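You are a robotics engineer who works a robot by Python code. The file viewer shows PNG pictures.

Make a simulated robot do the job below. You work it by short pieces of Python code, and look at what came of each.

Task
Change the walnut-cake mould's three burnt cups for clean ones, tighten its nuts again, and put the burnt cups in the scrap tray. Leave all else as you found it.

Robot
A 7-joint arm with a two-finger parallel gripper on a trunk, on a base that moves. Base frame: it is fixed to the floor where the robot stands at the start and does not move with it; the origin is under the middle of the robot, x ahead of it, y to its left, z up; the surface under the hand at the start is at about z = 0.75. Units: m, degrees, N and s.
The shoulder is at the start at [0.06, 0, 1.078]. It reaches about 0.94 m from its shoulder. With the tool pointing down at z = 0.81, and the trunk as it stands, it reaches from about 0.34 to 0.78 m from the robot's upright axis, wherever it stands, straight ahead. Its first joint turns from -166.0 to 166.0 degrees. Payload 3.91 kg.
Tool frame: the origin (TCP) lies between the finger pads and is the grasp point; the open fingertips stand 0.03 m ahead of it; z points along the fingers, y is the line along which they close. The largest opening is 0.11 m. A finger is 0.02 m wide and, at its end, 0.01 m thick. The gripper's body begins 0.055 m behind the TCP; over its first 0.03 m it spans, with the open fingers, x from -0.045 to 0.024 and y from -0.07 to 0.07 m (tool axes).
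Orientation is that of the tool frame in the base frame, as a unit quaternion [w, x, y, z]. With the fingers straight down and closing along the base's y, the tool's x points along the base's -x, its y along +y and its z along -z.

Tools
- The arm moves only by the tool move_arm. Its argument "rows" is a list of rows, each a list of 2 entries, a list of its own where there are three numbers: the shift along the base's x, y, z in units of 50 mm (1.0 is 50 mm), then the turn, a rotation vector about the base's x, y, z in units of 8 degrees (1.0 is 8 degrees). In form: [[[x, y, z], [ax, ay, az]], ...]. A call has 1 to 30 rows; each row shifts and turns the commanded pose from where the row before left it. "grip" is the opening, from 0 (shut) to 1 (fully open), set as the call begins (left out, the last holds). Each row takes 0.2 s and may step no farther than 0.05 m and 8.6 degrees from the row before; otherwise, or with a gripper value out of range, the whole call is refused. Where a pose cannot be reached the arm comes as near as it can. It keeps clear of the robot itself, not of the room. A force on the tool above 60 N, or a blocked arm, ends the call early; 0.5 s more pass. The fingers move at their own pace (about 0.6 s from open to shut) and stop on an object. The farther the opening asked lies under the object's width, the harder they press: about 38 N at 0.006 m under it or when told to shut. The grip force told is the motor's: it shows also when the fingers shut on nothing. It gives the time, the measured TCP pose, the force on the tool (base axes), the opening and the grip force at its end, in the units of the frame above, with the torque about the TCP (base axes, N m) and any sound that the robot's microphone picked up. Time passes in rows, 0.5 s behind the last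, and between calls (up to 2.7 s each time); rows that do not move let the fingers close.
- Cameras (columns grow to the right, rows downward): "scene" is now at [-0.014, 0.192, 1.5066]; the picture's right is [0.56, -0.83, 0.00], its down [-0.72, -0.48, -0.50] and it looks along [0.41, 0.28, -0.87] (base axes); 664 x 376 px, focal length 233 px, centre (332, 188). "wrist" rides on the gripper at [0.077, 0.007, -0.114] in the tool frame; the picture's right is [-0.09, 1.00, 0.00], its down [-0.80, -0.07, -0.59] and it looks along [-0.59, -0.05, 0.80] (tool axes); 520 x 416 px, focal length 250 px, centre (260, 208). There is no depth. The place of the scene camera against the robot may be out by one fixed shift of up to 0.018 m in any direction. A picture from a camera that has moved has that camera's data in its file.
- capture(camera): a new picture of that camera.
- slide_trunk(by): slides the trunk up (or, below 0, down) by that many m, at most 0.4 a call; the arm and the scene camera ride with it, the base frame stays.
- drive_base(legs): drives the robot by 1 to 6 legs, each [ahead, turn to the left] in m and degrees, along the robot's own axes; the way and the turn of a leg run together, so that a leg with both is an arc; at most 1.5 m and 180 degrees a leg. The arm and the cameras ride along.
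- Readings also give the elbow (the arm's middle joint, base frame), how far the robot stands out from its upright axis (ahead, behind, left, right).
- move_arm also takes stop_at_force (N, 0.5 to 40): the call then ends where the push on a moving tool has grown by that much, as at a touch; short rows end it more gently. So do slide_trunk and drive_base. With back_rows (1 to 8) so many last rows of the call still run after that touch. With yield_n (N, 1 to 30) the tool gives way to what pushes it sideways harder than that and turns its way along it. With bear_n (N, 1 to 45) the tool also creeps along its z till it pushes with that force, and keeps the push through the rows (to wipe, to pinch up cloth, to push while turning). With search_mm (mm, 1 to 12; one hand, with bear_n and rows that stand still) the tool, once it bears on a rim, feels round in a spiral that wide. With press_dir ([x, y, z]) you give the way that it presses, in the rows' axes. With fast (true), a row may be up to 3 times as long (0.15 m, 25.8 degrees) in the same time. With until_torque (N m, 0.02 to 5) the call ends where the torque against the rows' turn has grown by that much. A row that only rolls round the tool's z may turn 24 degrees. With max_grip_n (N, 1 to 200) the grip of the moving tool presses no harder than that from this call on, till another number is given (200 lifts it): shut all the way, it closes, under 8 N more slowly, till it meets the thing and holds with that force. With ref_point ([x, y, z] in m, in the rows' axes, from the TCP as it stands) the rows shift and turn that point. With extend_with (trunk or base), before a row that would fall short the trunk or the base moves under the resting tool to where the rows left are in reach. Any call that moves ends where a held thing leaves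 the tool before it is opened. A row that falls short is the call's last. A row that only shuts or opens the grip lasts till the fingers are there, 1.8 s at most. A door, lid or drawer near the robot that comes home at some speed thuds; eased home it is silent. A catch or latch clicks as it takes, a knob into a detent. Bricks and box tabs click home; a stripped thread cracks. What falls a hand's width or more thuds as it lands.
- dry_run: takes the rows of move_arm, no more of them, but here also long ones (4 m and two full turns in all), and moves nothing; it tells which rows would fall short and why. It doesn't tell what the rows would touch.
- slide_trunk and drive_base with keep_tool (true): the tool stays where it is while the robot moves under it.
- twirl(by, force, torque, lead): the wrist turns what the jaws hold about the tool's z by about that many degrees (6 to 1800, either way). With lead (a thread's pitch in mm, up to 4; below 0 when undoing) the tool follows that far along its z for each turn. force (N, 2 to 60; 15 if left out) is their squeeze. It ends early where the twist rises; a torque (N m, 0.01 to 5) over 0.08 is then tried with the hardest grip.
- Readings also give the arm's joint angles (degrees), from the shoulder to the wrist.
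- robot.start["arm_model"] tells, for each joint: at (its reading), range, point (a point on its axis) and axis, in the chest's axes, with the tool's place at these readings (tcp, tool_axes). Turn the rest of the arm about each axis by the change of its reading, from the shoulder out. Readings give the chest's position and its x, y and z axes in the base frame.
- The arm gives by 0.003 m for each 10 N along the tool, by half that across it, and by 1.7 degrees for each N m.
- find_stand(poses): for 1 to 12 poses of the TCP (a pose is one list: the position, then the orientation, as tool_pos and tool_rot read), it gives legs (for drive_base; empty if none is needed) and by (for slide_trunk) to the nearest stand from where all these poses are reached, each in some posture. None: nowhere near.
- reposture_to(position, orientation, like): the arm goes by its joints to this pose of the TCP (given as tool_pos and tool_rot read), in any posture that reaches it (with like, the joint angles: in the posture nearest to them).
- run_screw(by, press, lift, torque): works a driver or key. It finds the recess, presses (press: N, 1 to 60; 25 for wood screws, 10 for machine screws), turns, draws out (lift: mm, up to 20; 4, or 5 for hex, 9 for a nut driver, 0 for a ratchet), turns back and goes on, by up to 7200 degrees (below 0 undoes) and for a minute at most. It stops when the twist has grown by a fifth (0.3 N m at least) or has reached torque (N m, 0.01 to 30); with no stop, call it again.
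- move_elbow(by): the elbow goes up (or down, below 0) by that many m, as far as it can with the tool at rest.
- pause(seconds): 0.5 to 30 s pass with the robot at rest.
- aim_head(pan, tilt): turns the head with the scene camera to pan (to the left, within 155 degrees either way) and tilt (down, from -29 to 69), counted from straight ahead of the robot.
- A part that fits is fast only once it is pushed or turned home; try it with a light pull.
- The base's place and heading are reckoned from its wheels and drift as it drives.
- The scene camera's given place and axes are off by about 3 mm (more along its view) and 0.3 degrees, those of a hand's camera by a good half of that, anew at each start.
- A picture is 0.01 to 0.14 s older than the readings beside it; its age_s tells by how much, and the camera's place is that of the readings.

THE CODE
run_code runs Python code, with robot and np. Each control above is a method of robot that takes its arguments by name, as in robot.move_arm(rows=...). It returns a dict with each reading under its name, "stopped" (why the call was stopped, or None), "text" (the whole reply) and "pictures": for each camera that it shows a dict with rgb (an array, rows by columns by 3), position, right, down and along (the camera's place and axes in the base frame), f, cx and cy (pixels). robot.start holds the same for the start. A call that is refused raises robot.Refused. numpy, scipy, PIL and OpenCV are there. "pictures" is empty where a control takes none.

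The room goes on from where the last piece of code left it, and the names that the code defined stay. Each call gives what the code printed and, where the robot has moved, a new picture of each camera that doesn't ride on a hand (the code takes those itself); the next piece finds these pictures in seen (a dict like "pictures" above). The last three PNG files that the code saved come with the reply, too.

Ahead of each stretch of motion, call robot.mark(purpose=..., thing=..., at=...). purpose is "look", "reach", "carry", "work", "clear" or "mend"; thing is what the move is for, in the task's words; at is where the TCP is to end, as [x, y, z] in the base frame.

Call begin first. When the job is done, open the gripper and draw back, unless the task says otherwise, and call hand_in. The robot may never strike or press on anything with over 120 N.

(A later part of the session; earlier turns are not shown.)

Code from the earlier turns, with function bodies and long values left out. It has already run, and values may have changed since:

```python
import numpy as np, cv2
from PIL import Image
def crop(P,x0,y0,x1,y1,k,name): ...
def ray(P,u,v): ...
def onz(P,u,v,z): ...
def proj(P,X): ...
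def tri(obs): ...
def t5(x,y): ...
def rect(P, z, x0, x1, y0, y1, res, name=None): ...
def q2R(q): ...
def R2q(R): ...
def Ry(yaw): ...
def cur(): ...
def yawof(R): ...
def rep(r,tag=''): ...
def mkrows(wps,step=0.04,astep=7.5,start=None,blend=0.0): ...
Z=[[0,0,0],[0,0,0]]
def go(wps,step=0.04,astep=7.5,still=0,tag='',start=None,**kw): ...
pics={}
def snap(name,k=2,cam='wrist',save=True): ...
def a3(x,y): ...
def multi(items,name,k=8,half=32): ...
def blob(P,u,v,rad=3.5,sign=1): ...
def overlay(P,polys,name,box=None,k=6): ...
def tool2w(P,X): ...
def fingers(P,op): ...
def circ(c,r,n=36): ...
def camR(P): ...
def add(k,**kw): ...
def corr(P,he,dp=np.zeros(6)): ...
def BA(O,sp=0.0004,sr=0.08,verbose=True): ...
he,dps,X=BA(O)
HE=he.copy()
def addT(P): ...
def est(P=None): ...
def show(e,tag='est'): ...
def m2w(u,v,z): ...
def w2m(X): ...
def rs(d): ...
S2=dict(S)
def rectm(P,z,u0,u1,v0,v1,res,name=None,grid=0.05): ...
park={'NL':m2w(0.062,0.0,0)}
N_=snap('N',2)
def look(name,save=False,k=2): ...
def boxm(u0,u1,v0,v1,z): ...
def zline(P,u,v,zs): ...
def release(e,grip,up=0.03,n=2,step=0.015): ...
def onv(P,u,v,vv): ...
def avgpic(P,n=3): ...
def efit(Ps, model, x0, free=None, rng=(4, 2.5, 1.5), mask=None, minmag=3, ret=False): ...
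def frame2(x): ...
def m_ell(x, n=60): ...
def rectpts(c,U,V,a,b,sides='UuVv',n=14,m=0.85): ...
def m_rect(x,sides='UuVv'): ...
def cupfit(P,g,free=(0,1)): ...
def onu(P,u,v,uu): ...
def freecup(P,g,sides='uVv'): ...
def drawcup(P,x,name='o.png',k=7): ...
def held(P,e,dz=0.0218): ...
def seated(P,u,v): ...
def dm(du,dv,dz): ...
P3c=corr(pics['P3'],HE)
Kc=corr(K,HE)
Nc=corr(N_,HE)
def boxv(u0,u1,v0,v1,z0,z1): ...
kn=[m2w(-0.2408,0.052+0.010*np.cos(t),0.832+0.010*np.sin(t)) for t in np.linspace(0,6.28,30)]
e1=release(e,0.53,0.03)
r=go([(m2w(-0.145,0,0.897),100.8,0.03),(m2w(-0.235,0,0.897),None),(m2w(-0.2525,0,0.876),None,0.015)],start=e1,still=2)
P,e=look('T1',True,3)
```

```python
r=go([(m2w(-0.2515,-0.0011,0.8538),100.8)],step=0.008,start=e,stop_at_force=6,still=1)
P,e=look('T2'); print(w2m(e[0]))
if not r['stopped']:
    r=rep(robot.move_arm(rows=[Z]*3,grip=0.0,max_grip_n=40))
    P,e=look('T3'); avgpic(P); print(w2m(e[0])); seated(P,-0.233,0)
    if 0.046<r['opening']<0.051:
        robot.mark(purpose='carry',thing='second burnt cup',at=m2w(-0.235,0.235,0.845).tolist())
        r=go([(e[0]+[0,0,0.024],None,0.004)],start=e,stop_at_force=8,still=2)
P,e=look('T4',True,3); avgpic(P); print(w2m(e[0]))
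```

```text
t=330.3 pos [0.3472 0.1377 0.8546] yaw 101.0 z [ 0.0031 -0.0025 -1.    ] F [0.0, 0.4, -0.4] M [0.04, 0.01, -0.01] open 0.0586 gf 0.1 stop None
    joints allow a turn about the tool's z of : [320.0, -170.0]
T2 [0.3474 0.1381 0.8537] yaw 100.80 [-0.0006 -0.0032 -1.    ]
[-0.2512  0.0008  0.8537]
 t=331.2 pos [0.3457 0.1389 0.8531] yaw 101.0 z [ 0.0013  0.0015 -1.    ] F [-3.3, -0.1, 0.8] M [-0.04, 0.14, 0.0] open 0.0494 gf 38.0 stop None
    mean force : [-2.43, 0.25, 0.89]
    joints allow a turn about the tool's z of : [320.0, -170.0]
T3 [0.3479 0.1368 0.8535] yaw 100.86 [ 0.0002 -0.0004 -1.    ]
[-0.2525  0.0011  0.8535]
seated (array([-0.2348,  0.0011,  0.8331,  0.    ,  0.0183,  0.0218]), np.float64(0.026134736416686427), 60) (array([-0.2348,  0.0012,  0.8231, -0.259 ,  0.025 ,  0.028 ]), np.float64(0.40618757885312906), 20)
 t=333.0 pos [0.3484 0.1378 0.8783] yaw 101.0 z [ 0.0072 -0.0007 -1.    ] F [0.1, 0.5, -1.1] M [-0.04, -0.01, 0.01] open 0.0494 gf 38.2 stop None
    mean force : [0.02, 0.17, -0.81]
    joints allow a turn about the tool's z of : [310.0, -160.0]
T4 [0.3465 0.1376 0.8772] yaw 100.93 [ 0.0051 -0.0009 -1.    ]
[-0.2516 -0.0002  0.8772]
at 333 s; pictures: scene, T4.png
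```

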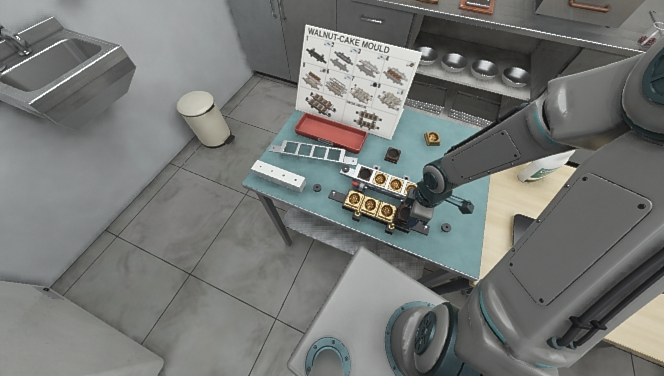

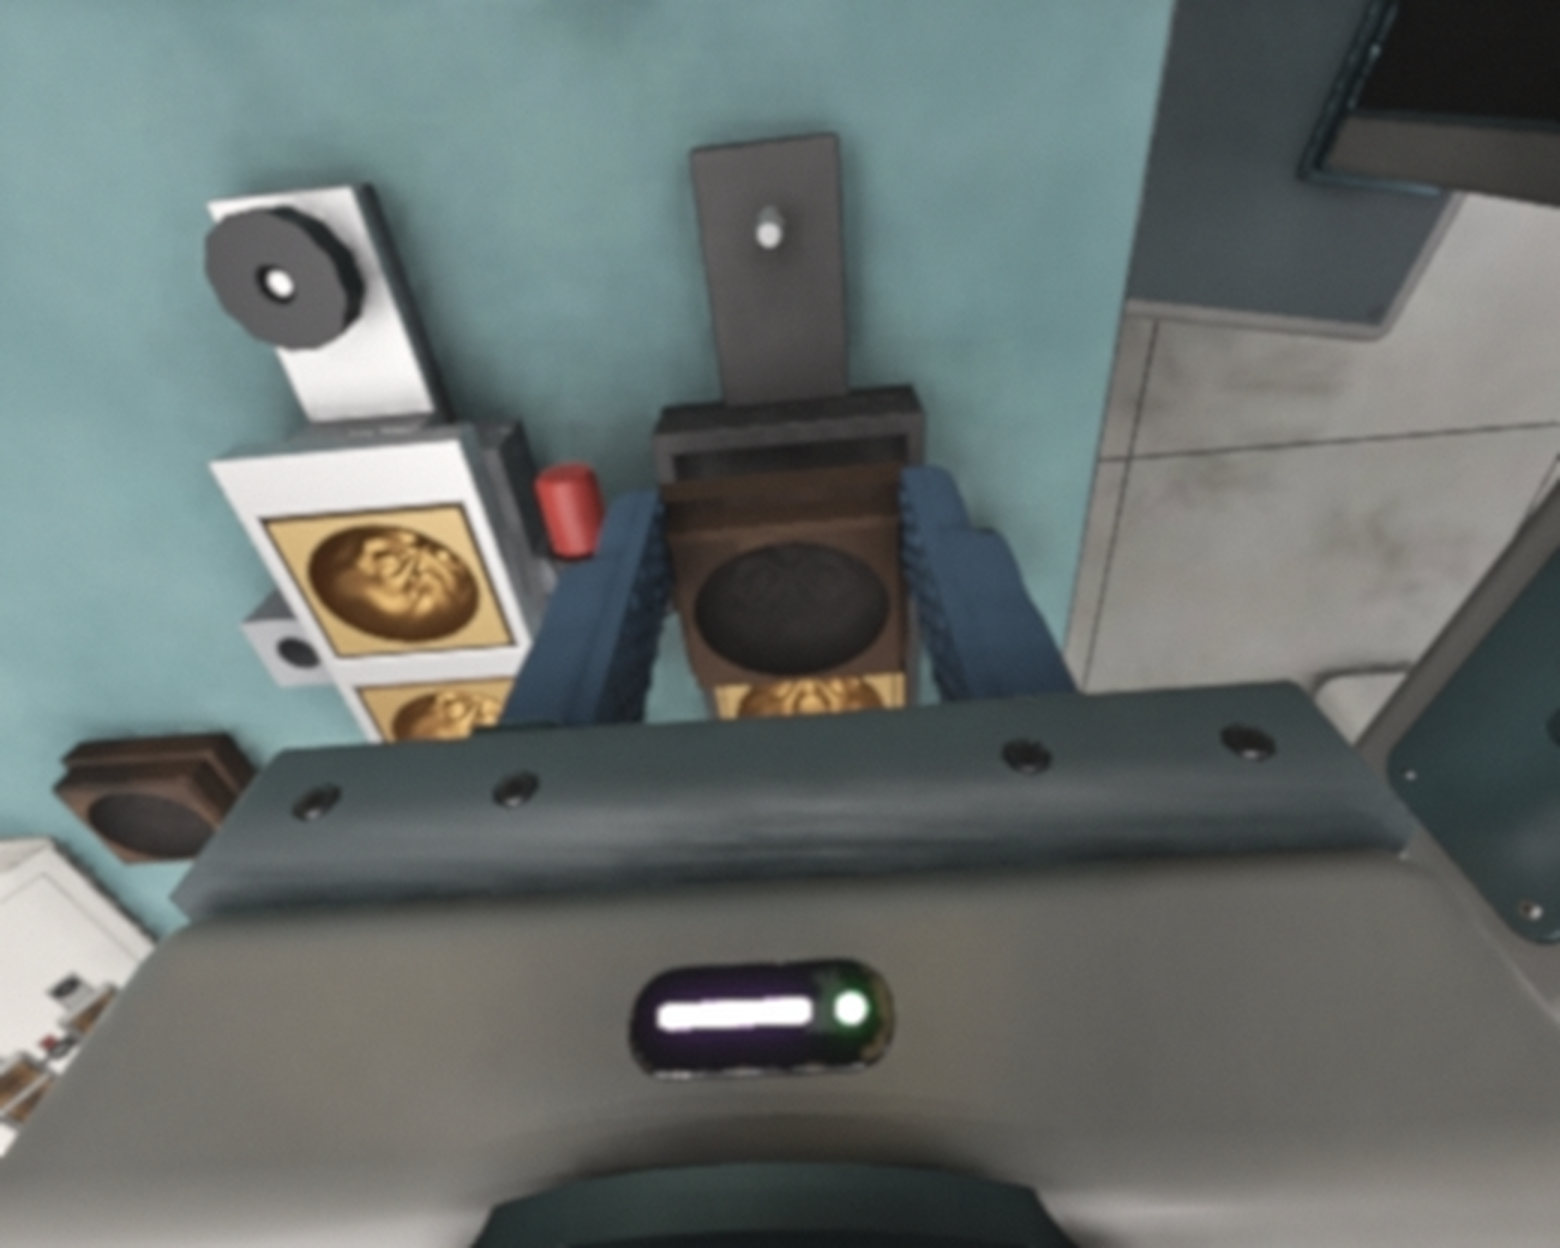

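```python
print('bottle',onz(S2,526,178,0.75))
r=go([(m2w(-0.2515,0.005,0.90),100.8,0.015),(m2w(-0.249,0.04,0.912),None),(m2w(-0.232,0.20,0.912),None),(m2w(-0.228,0.23,0.89),None,0.02),(m2w(-0.228,0.235,0.855),None,0.018)],start=e)
P,e=look('T5')
r=go([(m2w(-0.228,0.235,0.838),100.8,0.003)],start=e,stop_at_force=2.5)
P,e=look('T6',True); print(w2m(e[0])); park['b2']=e
if abs(e[0][2]-0.844)<0.003:
    robot.mark(purpose='clear',thing='second burnt cup',at=(e[0]+[0,0,0.03]).tolist())
    e1=release(e,0.62,0.028)
    c,U,V=frame2([-0.398,0.324,0.875,-27]); g=c-0.018*U; gm=w2m(g)
    robot.mark(purpose='reach',thing='second clean cup',at=[g[0],g[1],0.845])
    r=go([(m2w(-0.255,0.247,0.89),96,0.03),(m2w(gm[0]+0.02,gm[1]-0.008,0.89),77),(g,73.8)],start=e1,still=2)
    P,e=look('U1',True,3); avgpic(P); print(w2m(e[0]))
    x,h=freecup(P,[-0.398,0.324,0.823,-27]); drawcup(P,x)
```

```text
bottle [ 0.7914 -0.1632  0.75  ]
 t=335.9 pos [0.5748 0.206  0.8551] yaw 100.9 z [-0.0084 -0.0008 -1.    ] F [0.4, 0.0, -1.5] M [-0.02, 0.01, 0.02] open 0.0494 gf 38.0 stop None
    joints allow a turn about the tool's z of : [290.0, -140.0]
T5 [0.575  0.2054 0.8568] yaw 100.82 [-0.0067  0.0016 -1.    ]
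 t=337.7 pos [0.573  0.2037 0.8442] yaw 100.9 z [-0.0072  0.0007 -1.    ] F [0.0, -0.3, -1.3] M [0.0, 0.03, 0.0] open 0.0494 gf 38.1 stop stopped in row 6: the force on the tool changed by as much as was asked; the commanded pose now lies on the row's line, as far along as the tool got
    joints allow a turn about the tool's z of : [290.0, -140.0]
    stopped in row 6 : the force on the tool changed by as much as was asked; the commanded pose now lies on the row's line, as far along as the tool got
T6 [0.5729 0.2049 0.8438] yaw 100.76 [-0.0064  0.0006 -1.    ]
[-0.2279  0.2349  0.8438]
release t=338.9 pos [0.5734 0.2039 0.8725] yaw 100.7 z [ 0.0023  0.0059 -1.    ] F [0.5, 0.1, 0.1] M [0.0, -0.01, -0.03] open 0.0686 gf 0.1 stop None
    joints allow a turn about the tool's z of : [290.0, -140.0]
 t=340.9 pos [0.6896 0.0345 0.8765] yaw 73.7 z [-0.0004 -0.0028 -1.    ] F [-0.3, 0.3, -0.8] M [0.01, 0.02, 0.02] open 0.0686 gf 0.0 stop None
    mean force : [0.56, -0.52, -0.05]
    joints allow a turn about the tool's z of : [270.0, -130.0]
U1 [0.6891 0.0336 0.877 ] yaw 73.68 [ 0.0016 -0.0019 -1.    ]
[-0.4179  0.3169  0.877 ]
ell (array([ -0.3989,   0.3255,   0.823 , -29.5147,   0.0183,   0.0218]), np.float64(0.10342423448341814), 60)
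ell z (array([ -0.3985,   0.3257,   0.8223, -29.5797,   0.0183,   0.0218]), np.float64(0.00579013825347804), 60)
flange (array([ -0.3989,   0.3255,   0.813 , -29.2617,   0.025 ,   0.028 ]), np.float64(0.09328995771109996), 28)
at 341 s; pictures: scene, T6.png, U1.png, o.png
```

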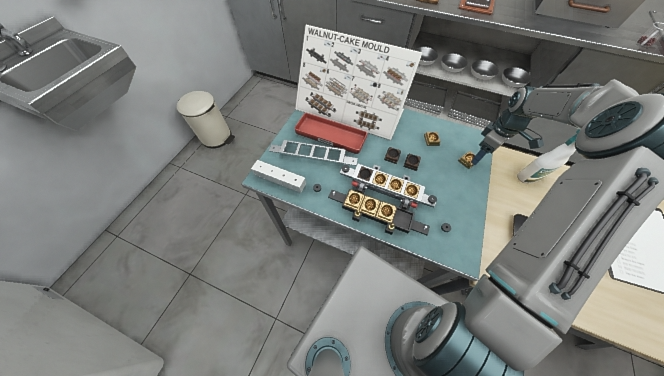

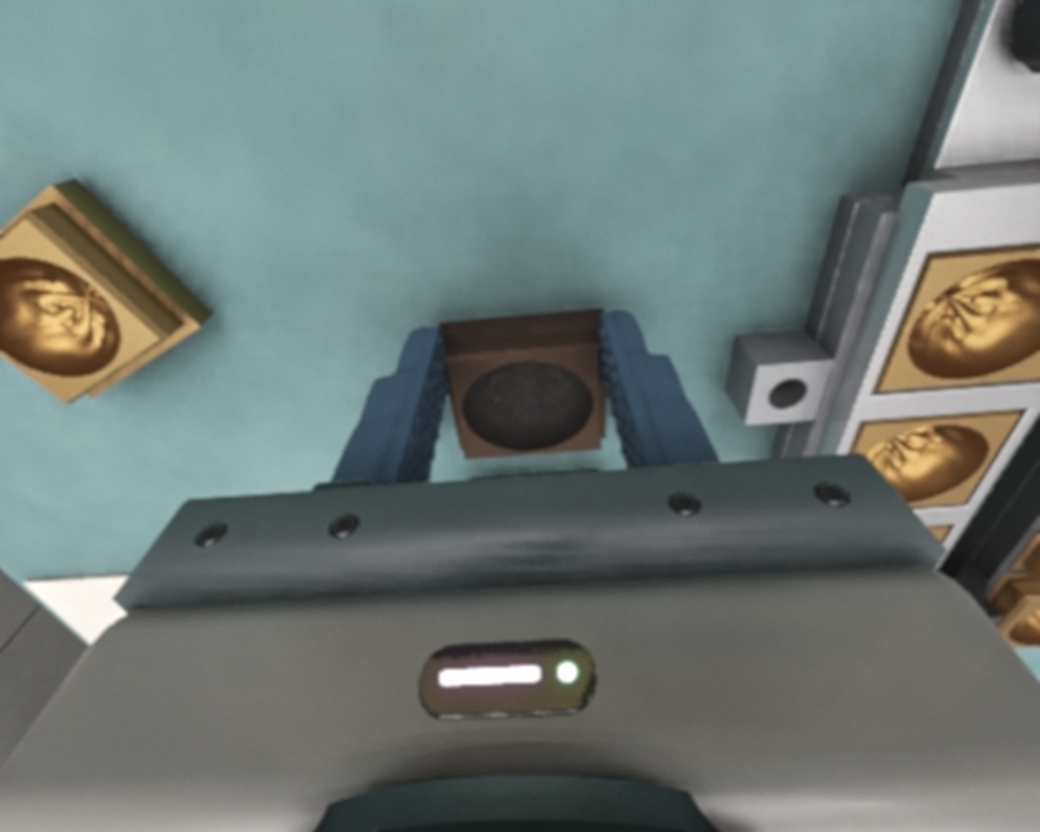

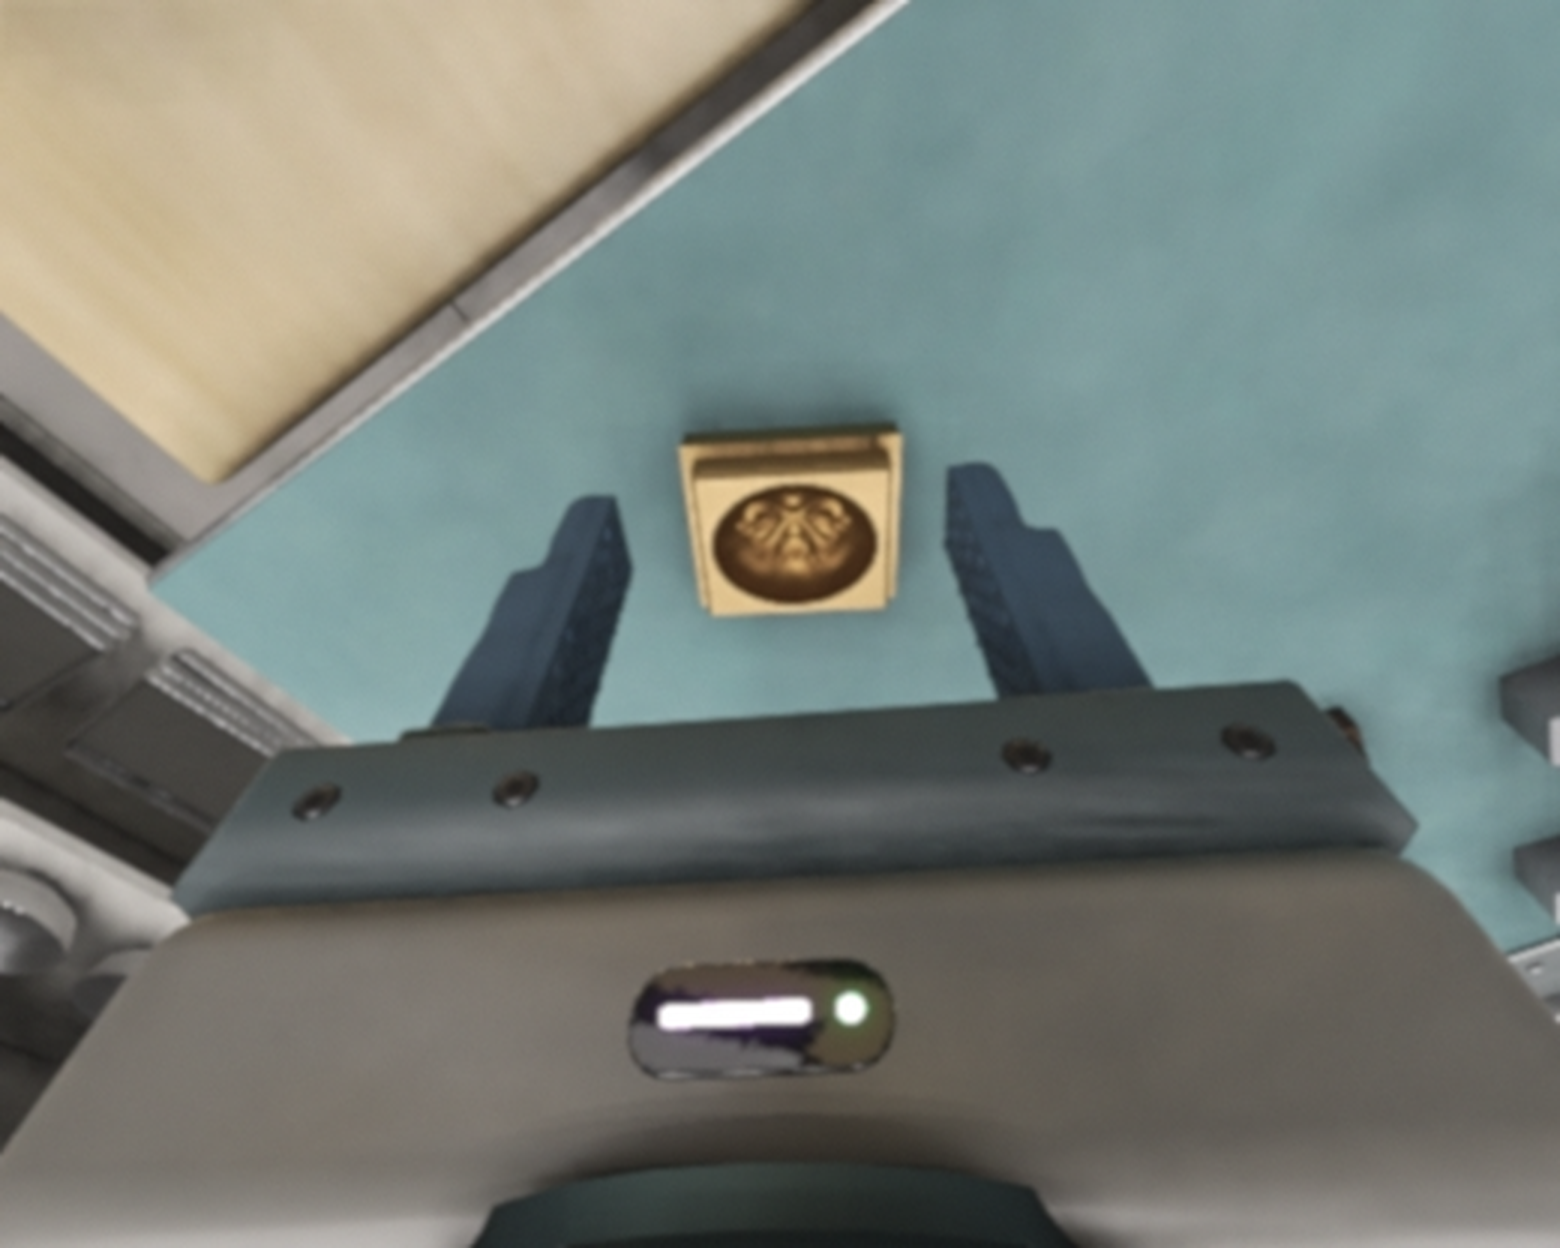

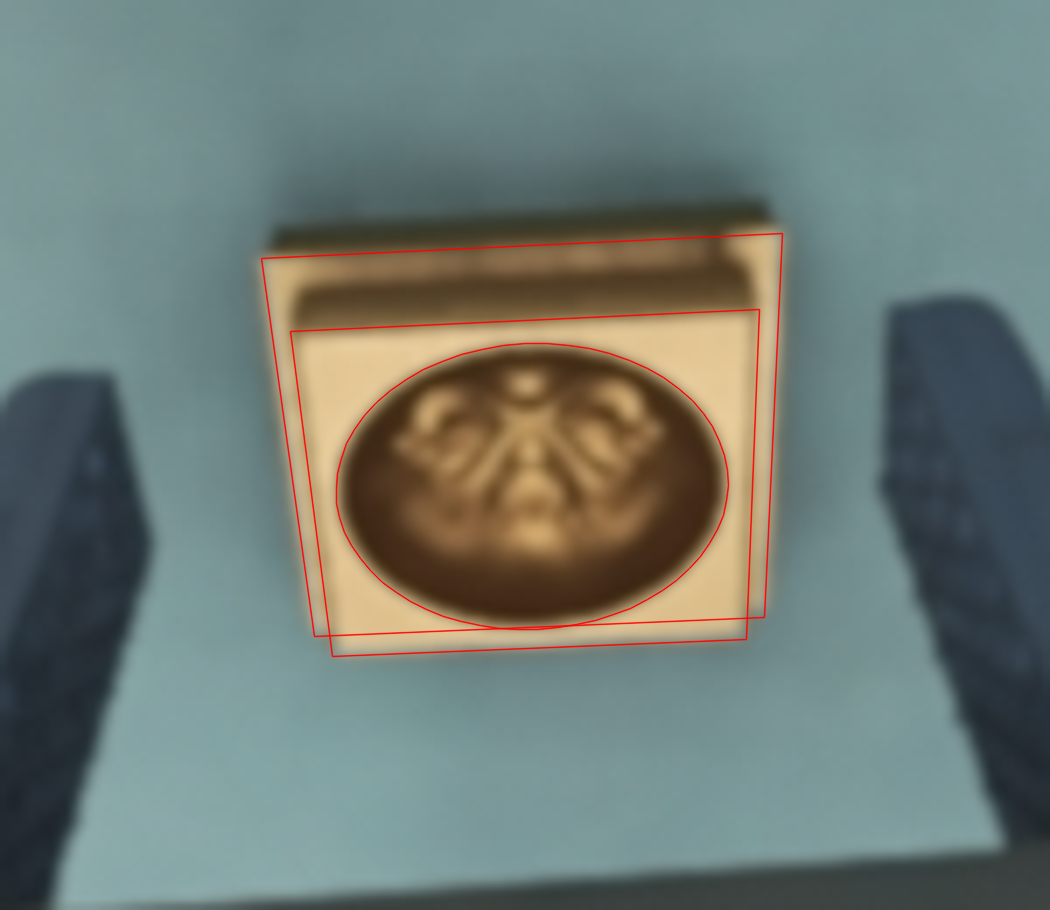

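```python
c,U,V=frame2([-0.3986,0.3257,0.8452,-29.4]); g=c-0.0178*U
r=go([(g,71.4)],step=0.011,start=e,stop_at_force=8,still=1)
r=rep(robot.move_arm(rows=[Z]*3,grip=0.0,max_grip_n=40))
P,e=look('U2'); print(w2m(e[0]))
assert 0.046<r['opening']<0.051
robot.mark(purpose='carry',thing='second clean cup',at=m2w(-0.251,0,0.854).tolist())
r=go([(e[0]+[0,0,0.03],None,0.015),(m2w(-0.40,0.29,0.905),75),(m2w(-0.38,0.25,0.912),79),(m2w(-0.268,0.035,0.912),98),(m2w(-0.252,0.003,0.898),100.8,0.02),(m2w(-0.251,-0.0003,0.876),100.8,0.012)],start=e,still=2)
P,e=look('U3',True,3); avgpic(P); print(w2m(e[0]))
def held(P,e,dz=0.0218,du=0.0):
    m=w2m(e[0]); Pc=corr(P,HE)
    f=efit(Pc,m_ell,[m[0]+du,m[1],m[2]-dz,yawof(e[1])-100.8,0.0183,0.0218],[0,1],rng=(6,3,1.5))
    g=efit(Pc,m_ell,f[0],[0,1,2],rng=(2,1.5)); print('held',g,'in hand',g[0][:3]-m); return g[0]
hx=held(P,e,0.0215,0.0178)
def stud(P,u,v,z=0.8235,rad=4):
    Pc=corr(P,HE); uv=blob(P,*proj(Pc,m2w(u,v,z)),rad); return w2m(onz(Pc,*uv,z))
for n in ('T1','T3','T4','U3'): print(n,stud(pics[n],-0.304,0),stud(pics[n],-0.304,0.104))
```

```text
t=342.6 pos [0.6887 0.0387 0.8431] yaw 71.4 z [ 0.0044  0.0007 -1.    ] F [0.6, 0.3, -0.3] M [-0.01, 0.03, 0.03] open 0.0686 gf 0.1 stop None
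    joints allow a turn about the tool's z of : [270.0, -140.0]
 t=343.6 pos [0.6885 0.0385 0.8434] yaw 71.4 z [ 0.0028 -0.0005 -1.    ] F [-0.7, -0.1, 0.8] M [0.01, 0.07, 0.03] open 0.0494 gf 38.0 stop None
    mean force : [-0.22, -0.17, 0.27]
    joints allow a turn about the tool's z of : [270.0, -140.0]
U2 [0.6882 0.0392 0.8447] yaw 71.39 [ 0.0007  0.0008 -1.    ]
[-0.4123  0.3171  0.8447]
 t=347.4 pos [0.3438 0.1388 0.8745] yaw 100.6 z [-0.0003  0.0028 -1.    ] F [-0.2, 0.1, -0.8] M [-0.01, -0.02, -0.04] open 0.0494 gf 38.1 stop None
    mean force : [0.26, 0.03, -1.33]
    joints allow a turn about the tool's z of : [310.0, -170.0]
U3 [0.3445 0.138  0.8748] yaw 100.47 [-0.0007  0.0007 -1.    ]
[-0.2507 -0.002   0.8748]
held (array([-0.2335, -0.0018,  0.8534, -0.3298,  0.0183,  0.0218]), np.float64(0.016580660945748445), 60) in hand [ 0.0172  0.0001 -0.0215]
T1 [-0.3036 -0.0016  0.8235] [-0.3036  0.1017  0.8235]
T3 [-0.305   0.0004  0.8235] [-0.3052  0.1033  0.8235]
T4 [-0.3042 -0.0015  0.8235] [-0.3042  0.1008  0.8235]
U3 [-0.3042 -0.0004  0.8235] [-0.3047  0.1025  0.8235]
at 347 s; pictures: scene, U3.png
```

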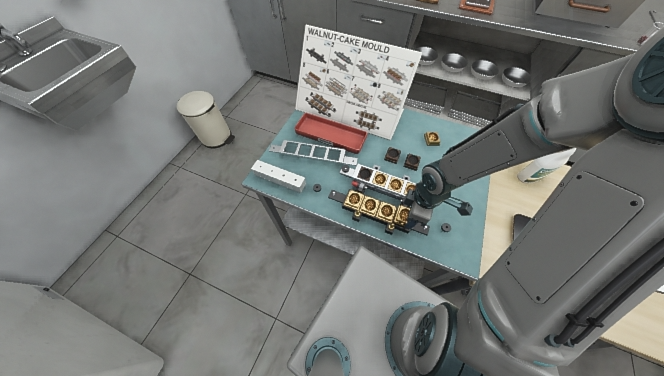

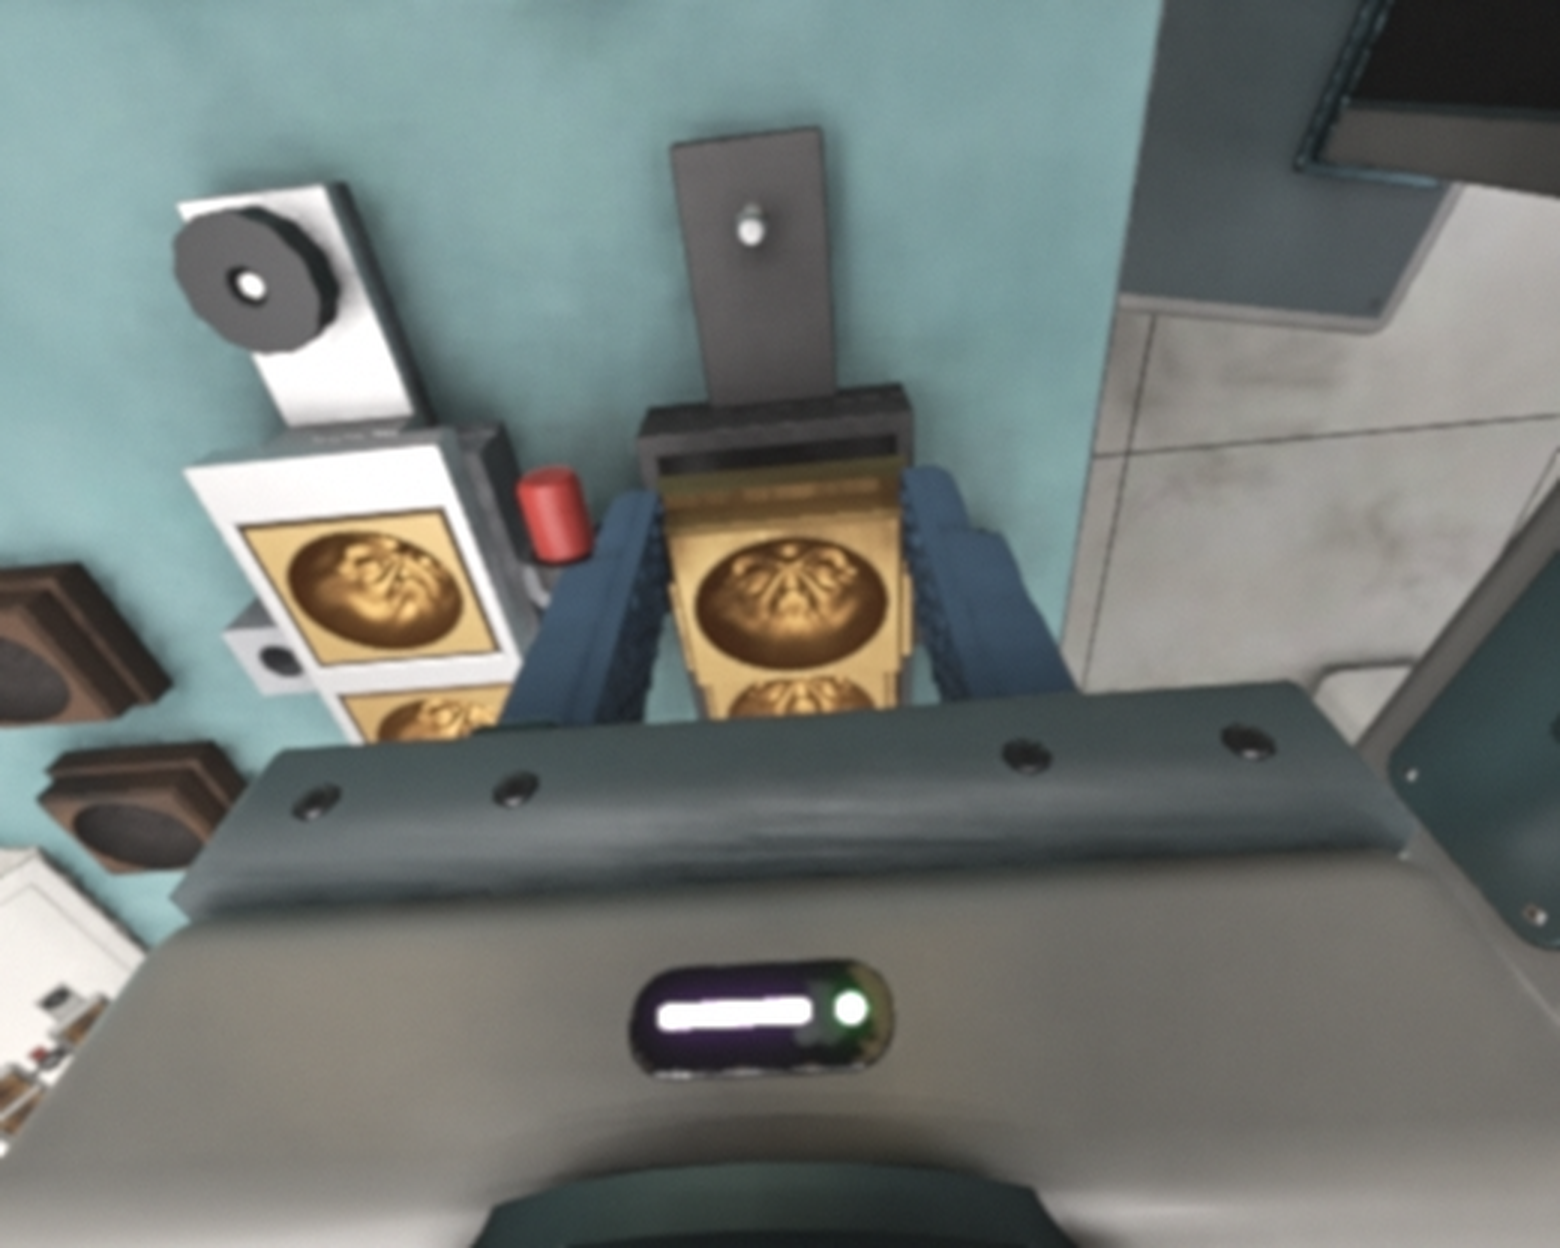

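```python
s0=stud(P,-0.304,0); d=s0[:2]+[0.0706,0.0005]-hx[:2]
r=go([(e[0]+dm(d[0],d[1],-0.0045),100.7,0.003)],start=e,still=2)
P,e=look('U4'); avgpic(P); print(w2m(e[0]))
hx=held(P,e,0.0215,0.0172); s0=stud(P,-0.304,0); d=s0[:2]+[0.0706,0.0005]-hx[:2]; print(s0,stud(P,-0.304,0.104),'off',d)
if np.abs(d).max()<0.0012:
    r=go([(e[0]+dm(d[0],d[1],-0.002),None,0.003),(e[0]+dm(d[0],d[1],-0.021),None,0.0025)],start=e,stop_at_force=4)
    P,e=look('U5',True,3); avgpic(P); print(w2m(e[0]))
    hx=held(P,e,0.0215,0.0172); s0=stud(P,-0.304,0); print('off',s0[:2]+[0.0706,0.0005]-hx[:2])
```

```text
t=348.4 pos [0.3478 0.1376 0.8713] yaw 101.1 z [-0.0003  0.0028 -1.    ] F [0.1, -1.1, -1.3] M [-0.01, 0.0, 0.0] open 0.0494 gf 37.5 stop None
    mean force : [0.09, 0.12, -0.97]
    joints allow a turn about the tool's z of : [310.0, -170.0]
U4 [0.3476 0.1399 0.8722] yaw 100.85 [-0.0019  0.0016 -1.    ]
[-0.2494  0.0014  0.8722]
held (array([-0.2322,  0.0014,  0.8508,  0.0523,  0.0183,  0.0218]), np.float64(0.015432470362315664), 60) in hand [ 0.0173  0.     -0.0214]
[-0.3027 -0.      0.8235] [-0.3033  0.1031  0.8235] off [ 0.0001 -0.0009]
 t=349.9 pos [0.347  0.1395 0.8655] yaw 101.1 z [-0.0003  0.0028 -1.    ] F [0.2, 0.9, -0.8] M [-0.02, 0.02, -0.03] open 0.0494 gf 37.8 stop stopped in row 5: the force on the tool changed by as much as was asked; the commanded pose now lies on the row's line, as far along as the tool got
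    joints allow a turn about the tool's z of : [320.0, -170.0]
    stopped in row 5 : the force on the tool changed by as much as was asked; the commanded pose now lies on the row's line, as far along as the tool got
U5 [0.3467 0.1396 0.8652] yaw 101.07 [-0.0007  0.0005 -1.    ]
[-0.2496  0.0005  0.8652]
held (array([-0.2324,  0.0004,  0.8438,  0.2743,  0.0183,  0.0218]), np.float64(0.011628675605223869), 60) in hand [ 0.0173 -0.     -0.0215]
off [-0.0012  0.0002]
at 350 s; pictures: scene, U5.png
```

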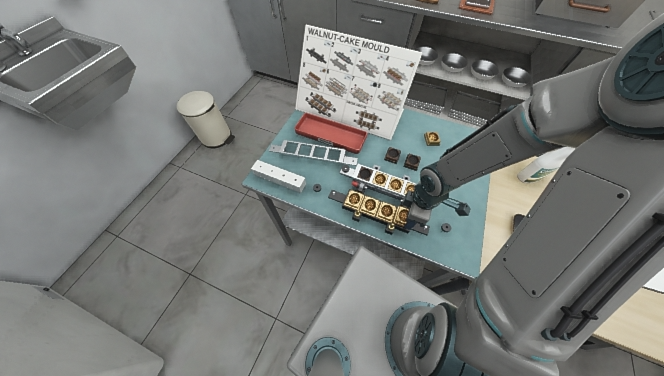

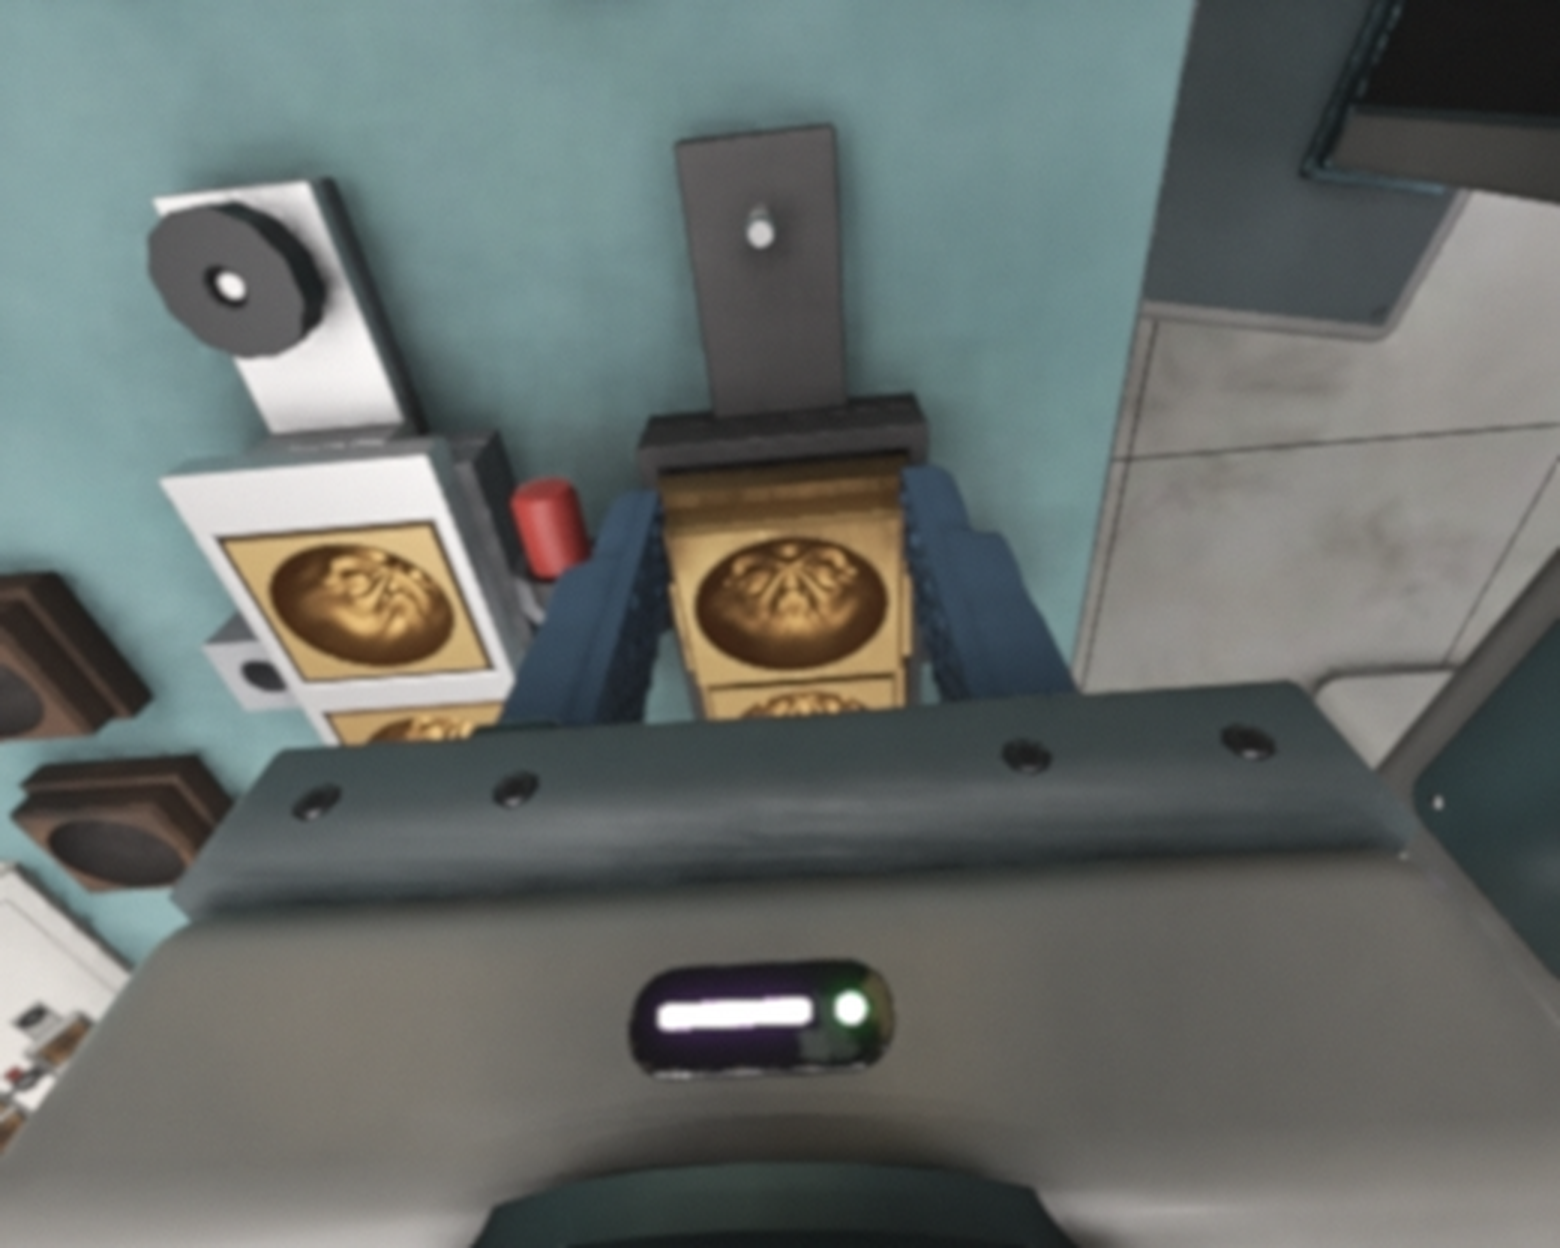

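```python
r=go([(e[0]+dm(-0.0014,0.0001,0.0006),100.9,0.003)],start=e,still=1)
P,e=look('U6'); avgpic(P); print(w2m(e[0]))
hx=held(P,e,0.0215,0.0172); s0=stud(P,-0.304,0); d=s0[:2]+[0.0706,0.0005]-hx[:2]; print('off',d)
if np.abs(d).max()<0.0008:
    r=go([(e[0]+dm(d[0]*.5,d[1]*.5,-0.0005),None,0.003),(e[0]+dm(d[0]*.5,d[1]*.5,-0.016),None,0.0025)],start=e,stop_at_force=4)
    P,e=look('U7',True,3); avgpic(P); print(w2m(e[0]))
    hx=held(P,e,0.0215,0.0172); s0=stud(P,-0.304,0); print('off',s0[:2]+[0.0706,0.0005]-hx[:2])
```

```text
t=350.4 pos [0.3462 0.1387 0.8638] yaw 101.1 z [-0.0003  0.0028 -1.    ] F [-0.6, 0.4, -1.7] M [0.0, 0.02, 0.0] open 0.0494 gf 38.0 stop None
    joints allow a turn about the tool's z of : [320.0, -170.0]
U6 [0.3473 0.1384 0.8639] yaw 101.03 [ 0.0001 -0.0011 -1.    ]
[-0.2509  0.0008  0.8639]
held (array([-0.2337,  0.0008,  0.8423,  0.2259,  0.0183,  0.0218]), np.float64(0.0015171992369782564), 60) in hand [ 0.0172  0.     -0.0215]
off [-0.0008 -0.0003]
at 350 s; pictures: scene
```

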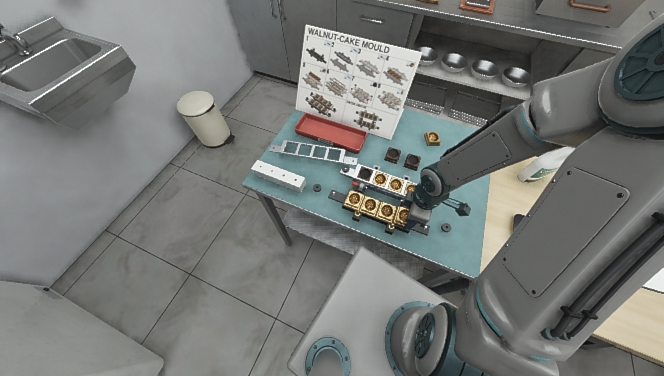

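```python
r=go([(e[0]+dm(d[0],d[1],-0.0005),None,0.003),(e[0]+dm(d[0],d[1],-0.015),None,0.0025)],start=e,stop_at_force=4)
P,e=look('U7',True,3); avgpic(P); print(w2m(e[0]))
hx=held(P,e,0.0215,0.0172); s0=stud(P,-0.304,0); print('off',s0[:2]+[0.0706,0.0005]-hx[:2])
```

```text
t=351.6 pos [0.3463 0.1377 0.864 ] yaw 101.1 z [-0.0003  0.0028 -1.    ] F [0.5, 1.0, -0.6] M [-0.03, 0.01, 0.0] open 0.0494 gf 37.9 stop stopped in row 3: the force on the tool changed by as much as was asked; the commanded pose now lies on the row's line, as far along as the tool got
    joints allow a turn about the tool's z of : [320.0, -170.0]
    stopped in row 3 : the force on the tool changed by as much as was asked; the commanded pose now lies on the row's line, as far along as the tool got
U7 [0.3475 0.1384 0.8647] yaw 101.04 [-0.0003  0.0011 -1.    ]
[-0.2509  0.001   0.8647]
held (array([-0.2336,  0.001 ,  0.8433,  0.2402,  0.0183,  0.0218]), np.float64(0.006943618076423238), 60) in hand [ 0.0173  0.     -0.0215]
off [0.0004 0.0001]
at 352 s; pictures: scene, U7.png
```

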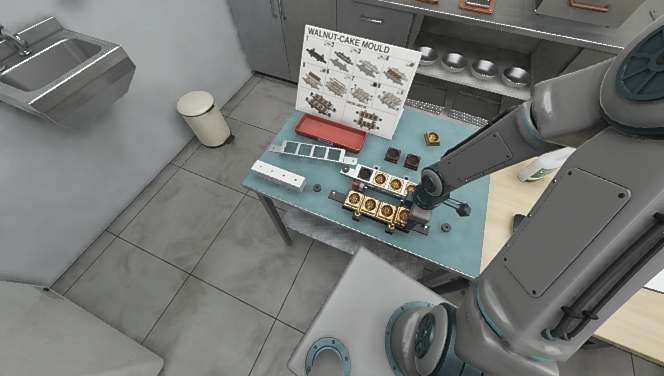

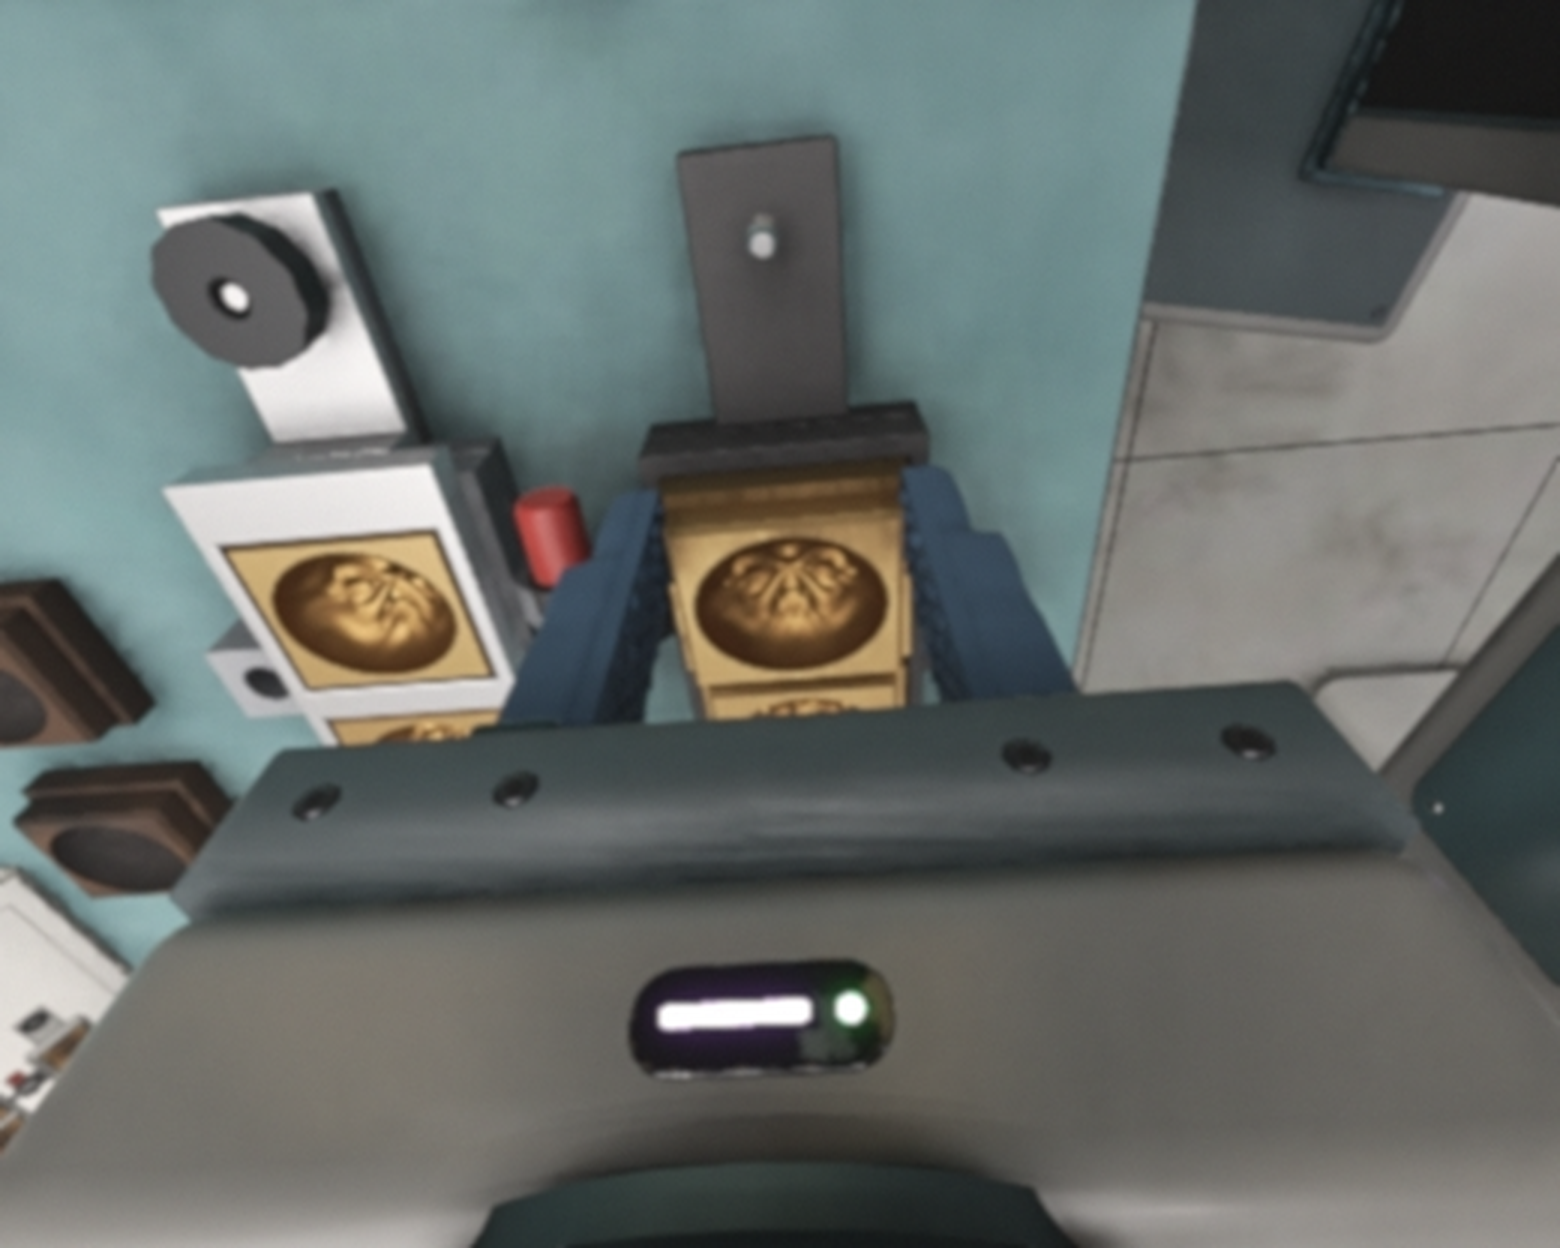

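```python
def gam(P,g=0.6): 
    Q=dict(P); Q['rgb']=(255*(P['rgb']/255.)**g).astype(np.uint8); return Q
crop(gam(pics['T6']),0,80,120,210,9,'a.png')
ims=[np.array(Image.fromarray(gam(pics[n])['rgb']).crop((205,125,320,185)).resize((115*6,60*6),Image.BICUBIC)) for n in ('T1','T3','T4','U3','U4','U5','U6','U7')]
Image.fromarray(np.vstack([np.hstack(ims[i:i+2]) for i in range(0,8,2)])).save('b.png')
crop(gam(pics['U7']),0,180,90,310,9,'c.png')
```

```text
at 352 s; pictures: a.png, b.png, c.png
```

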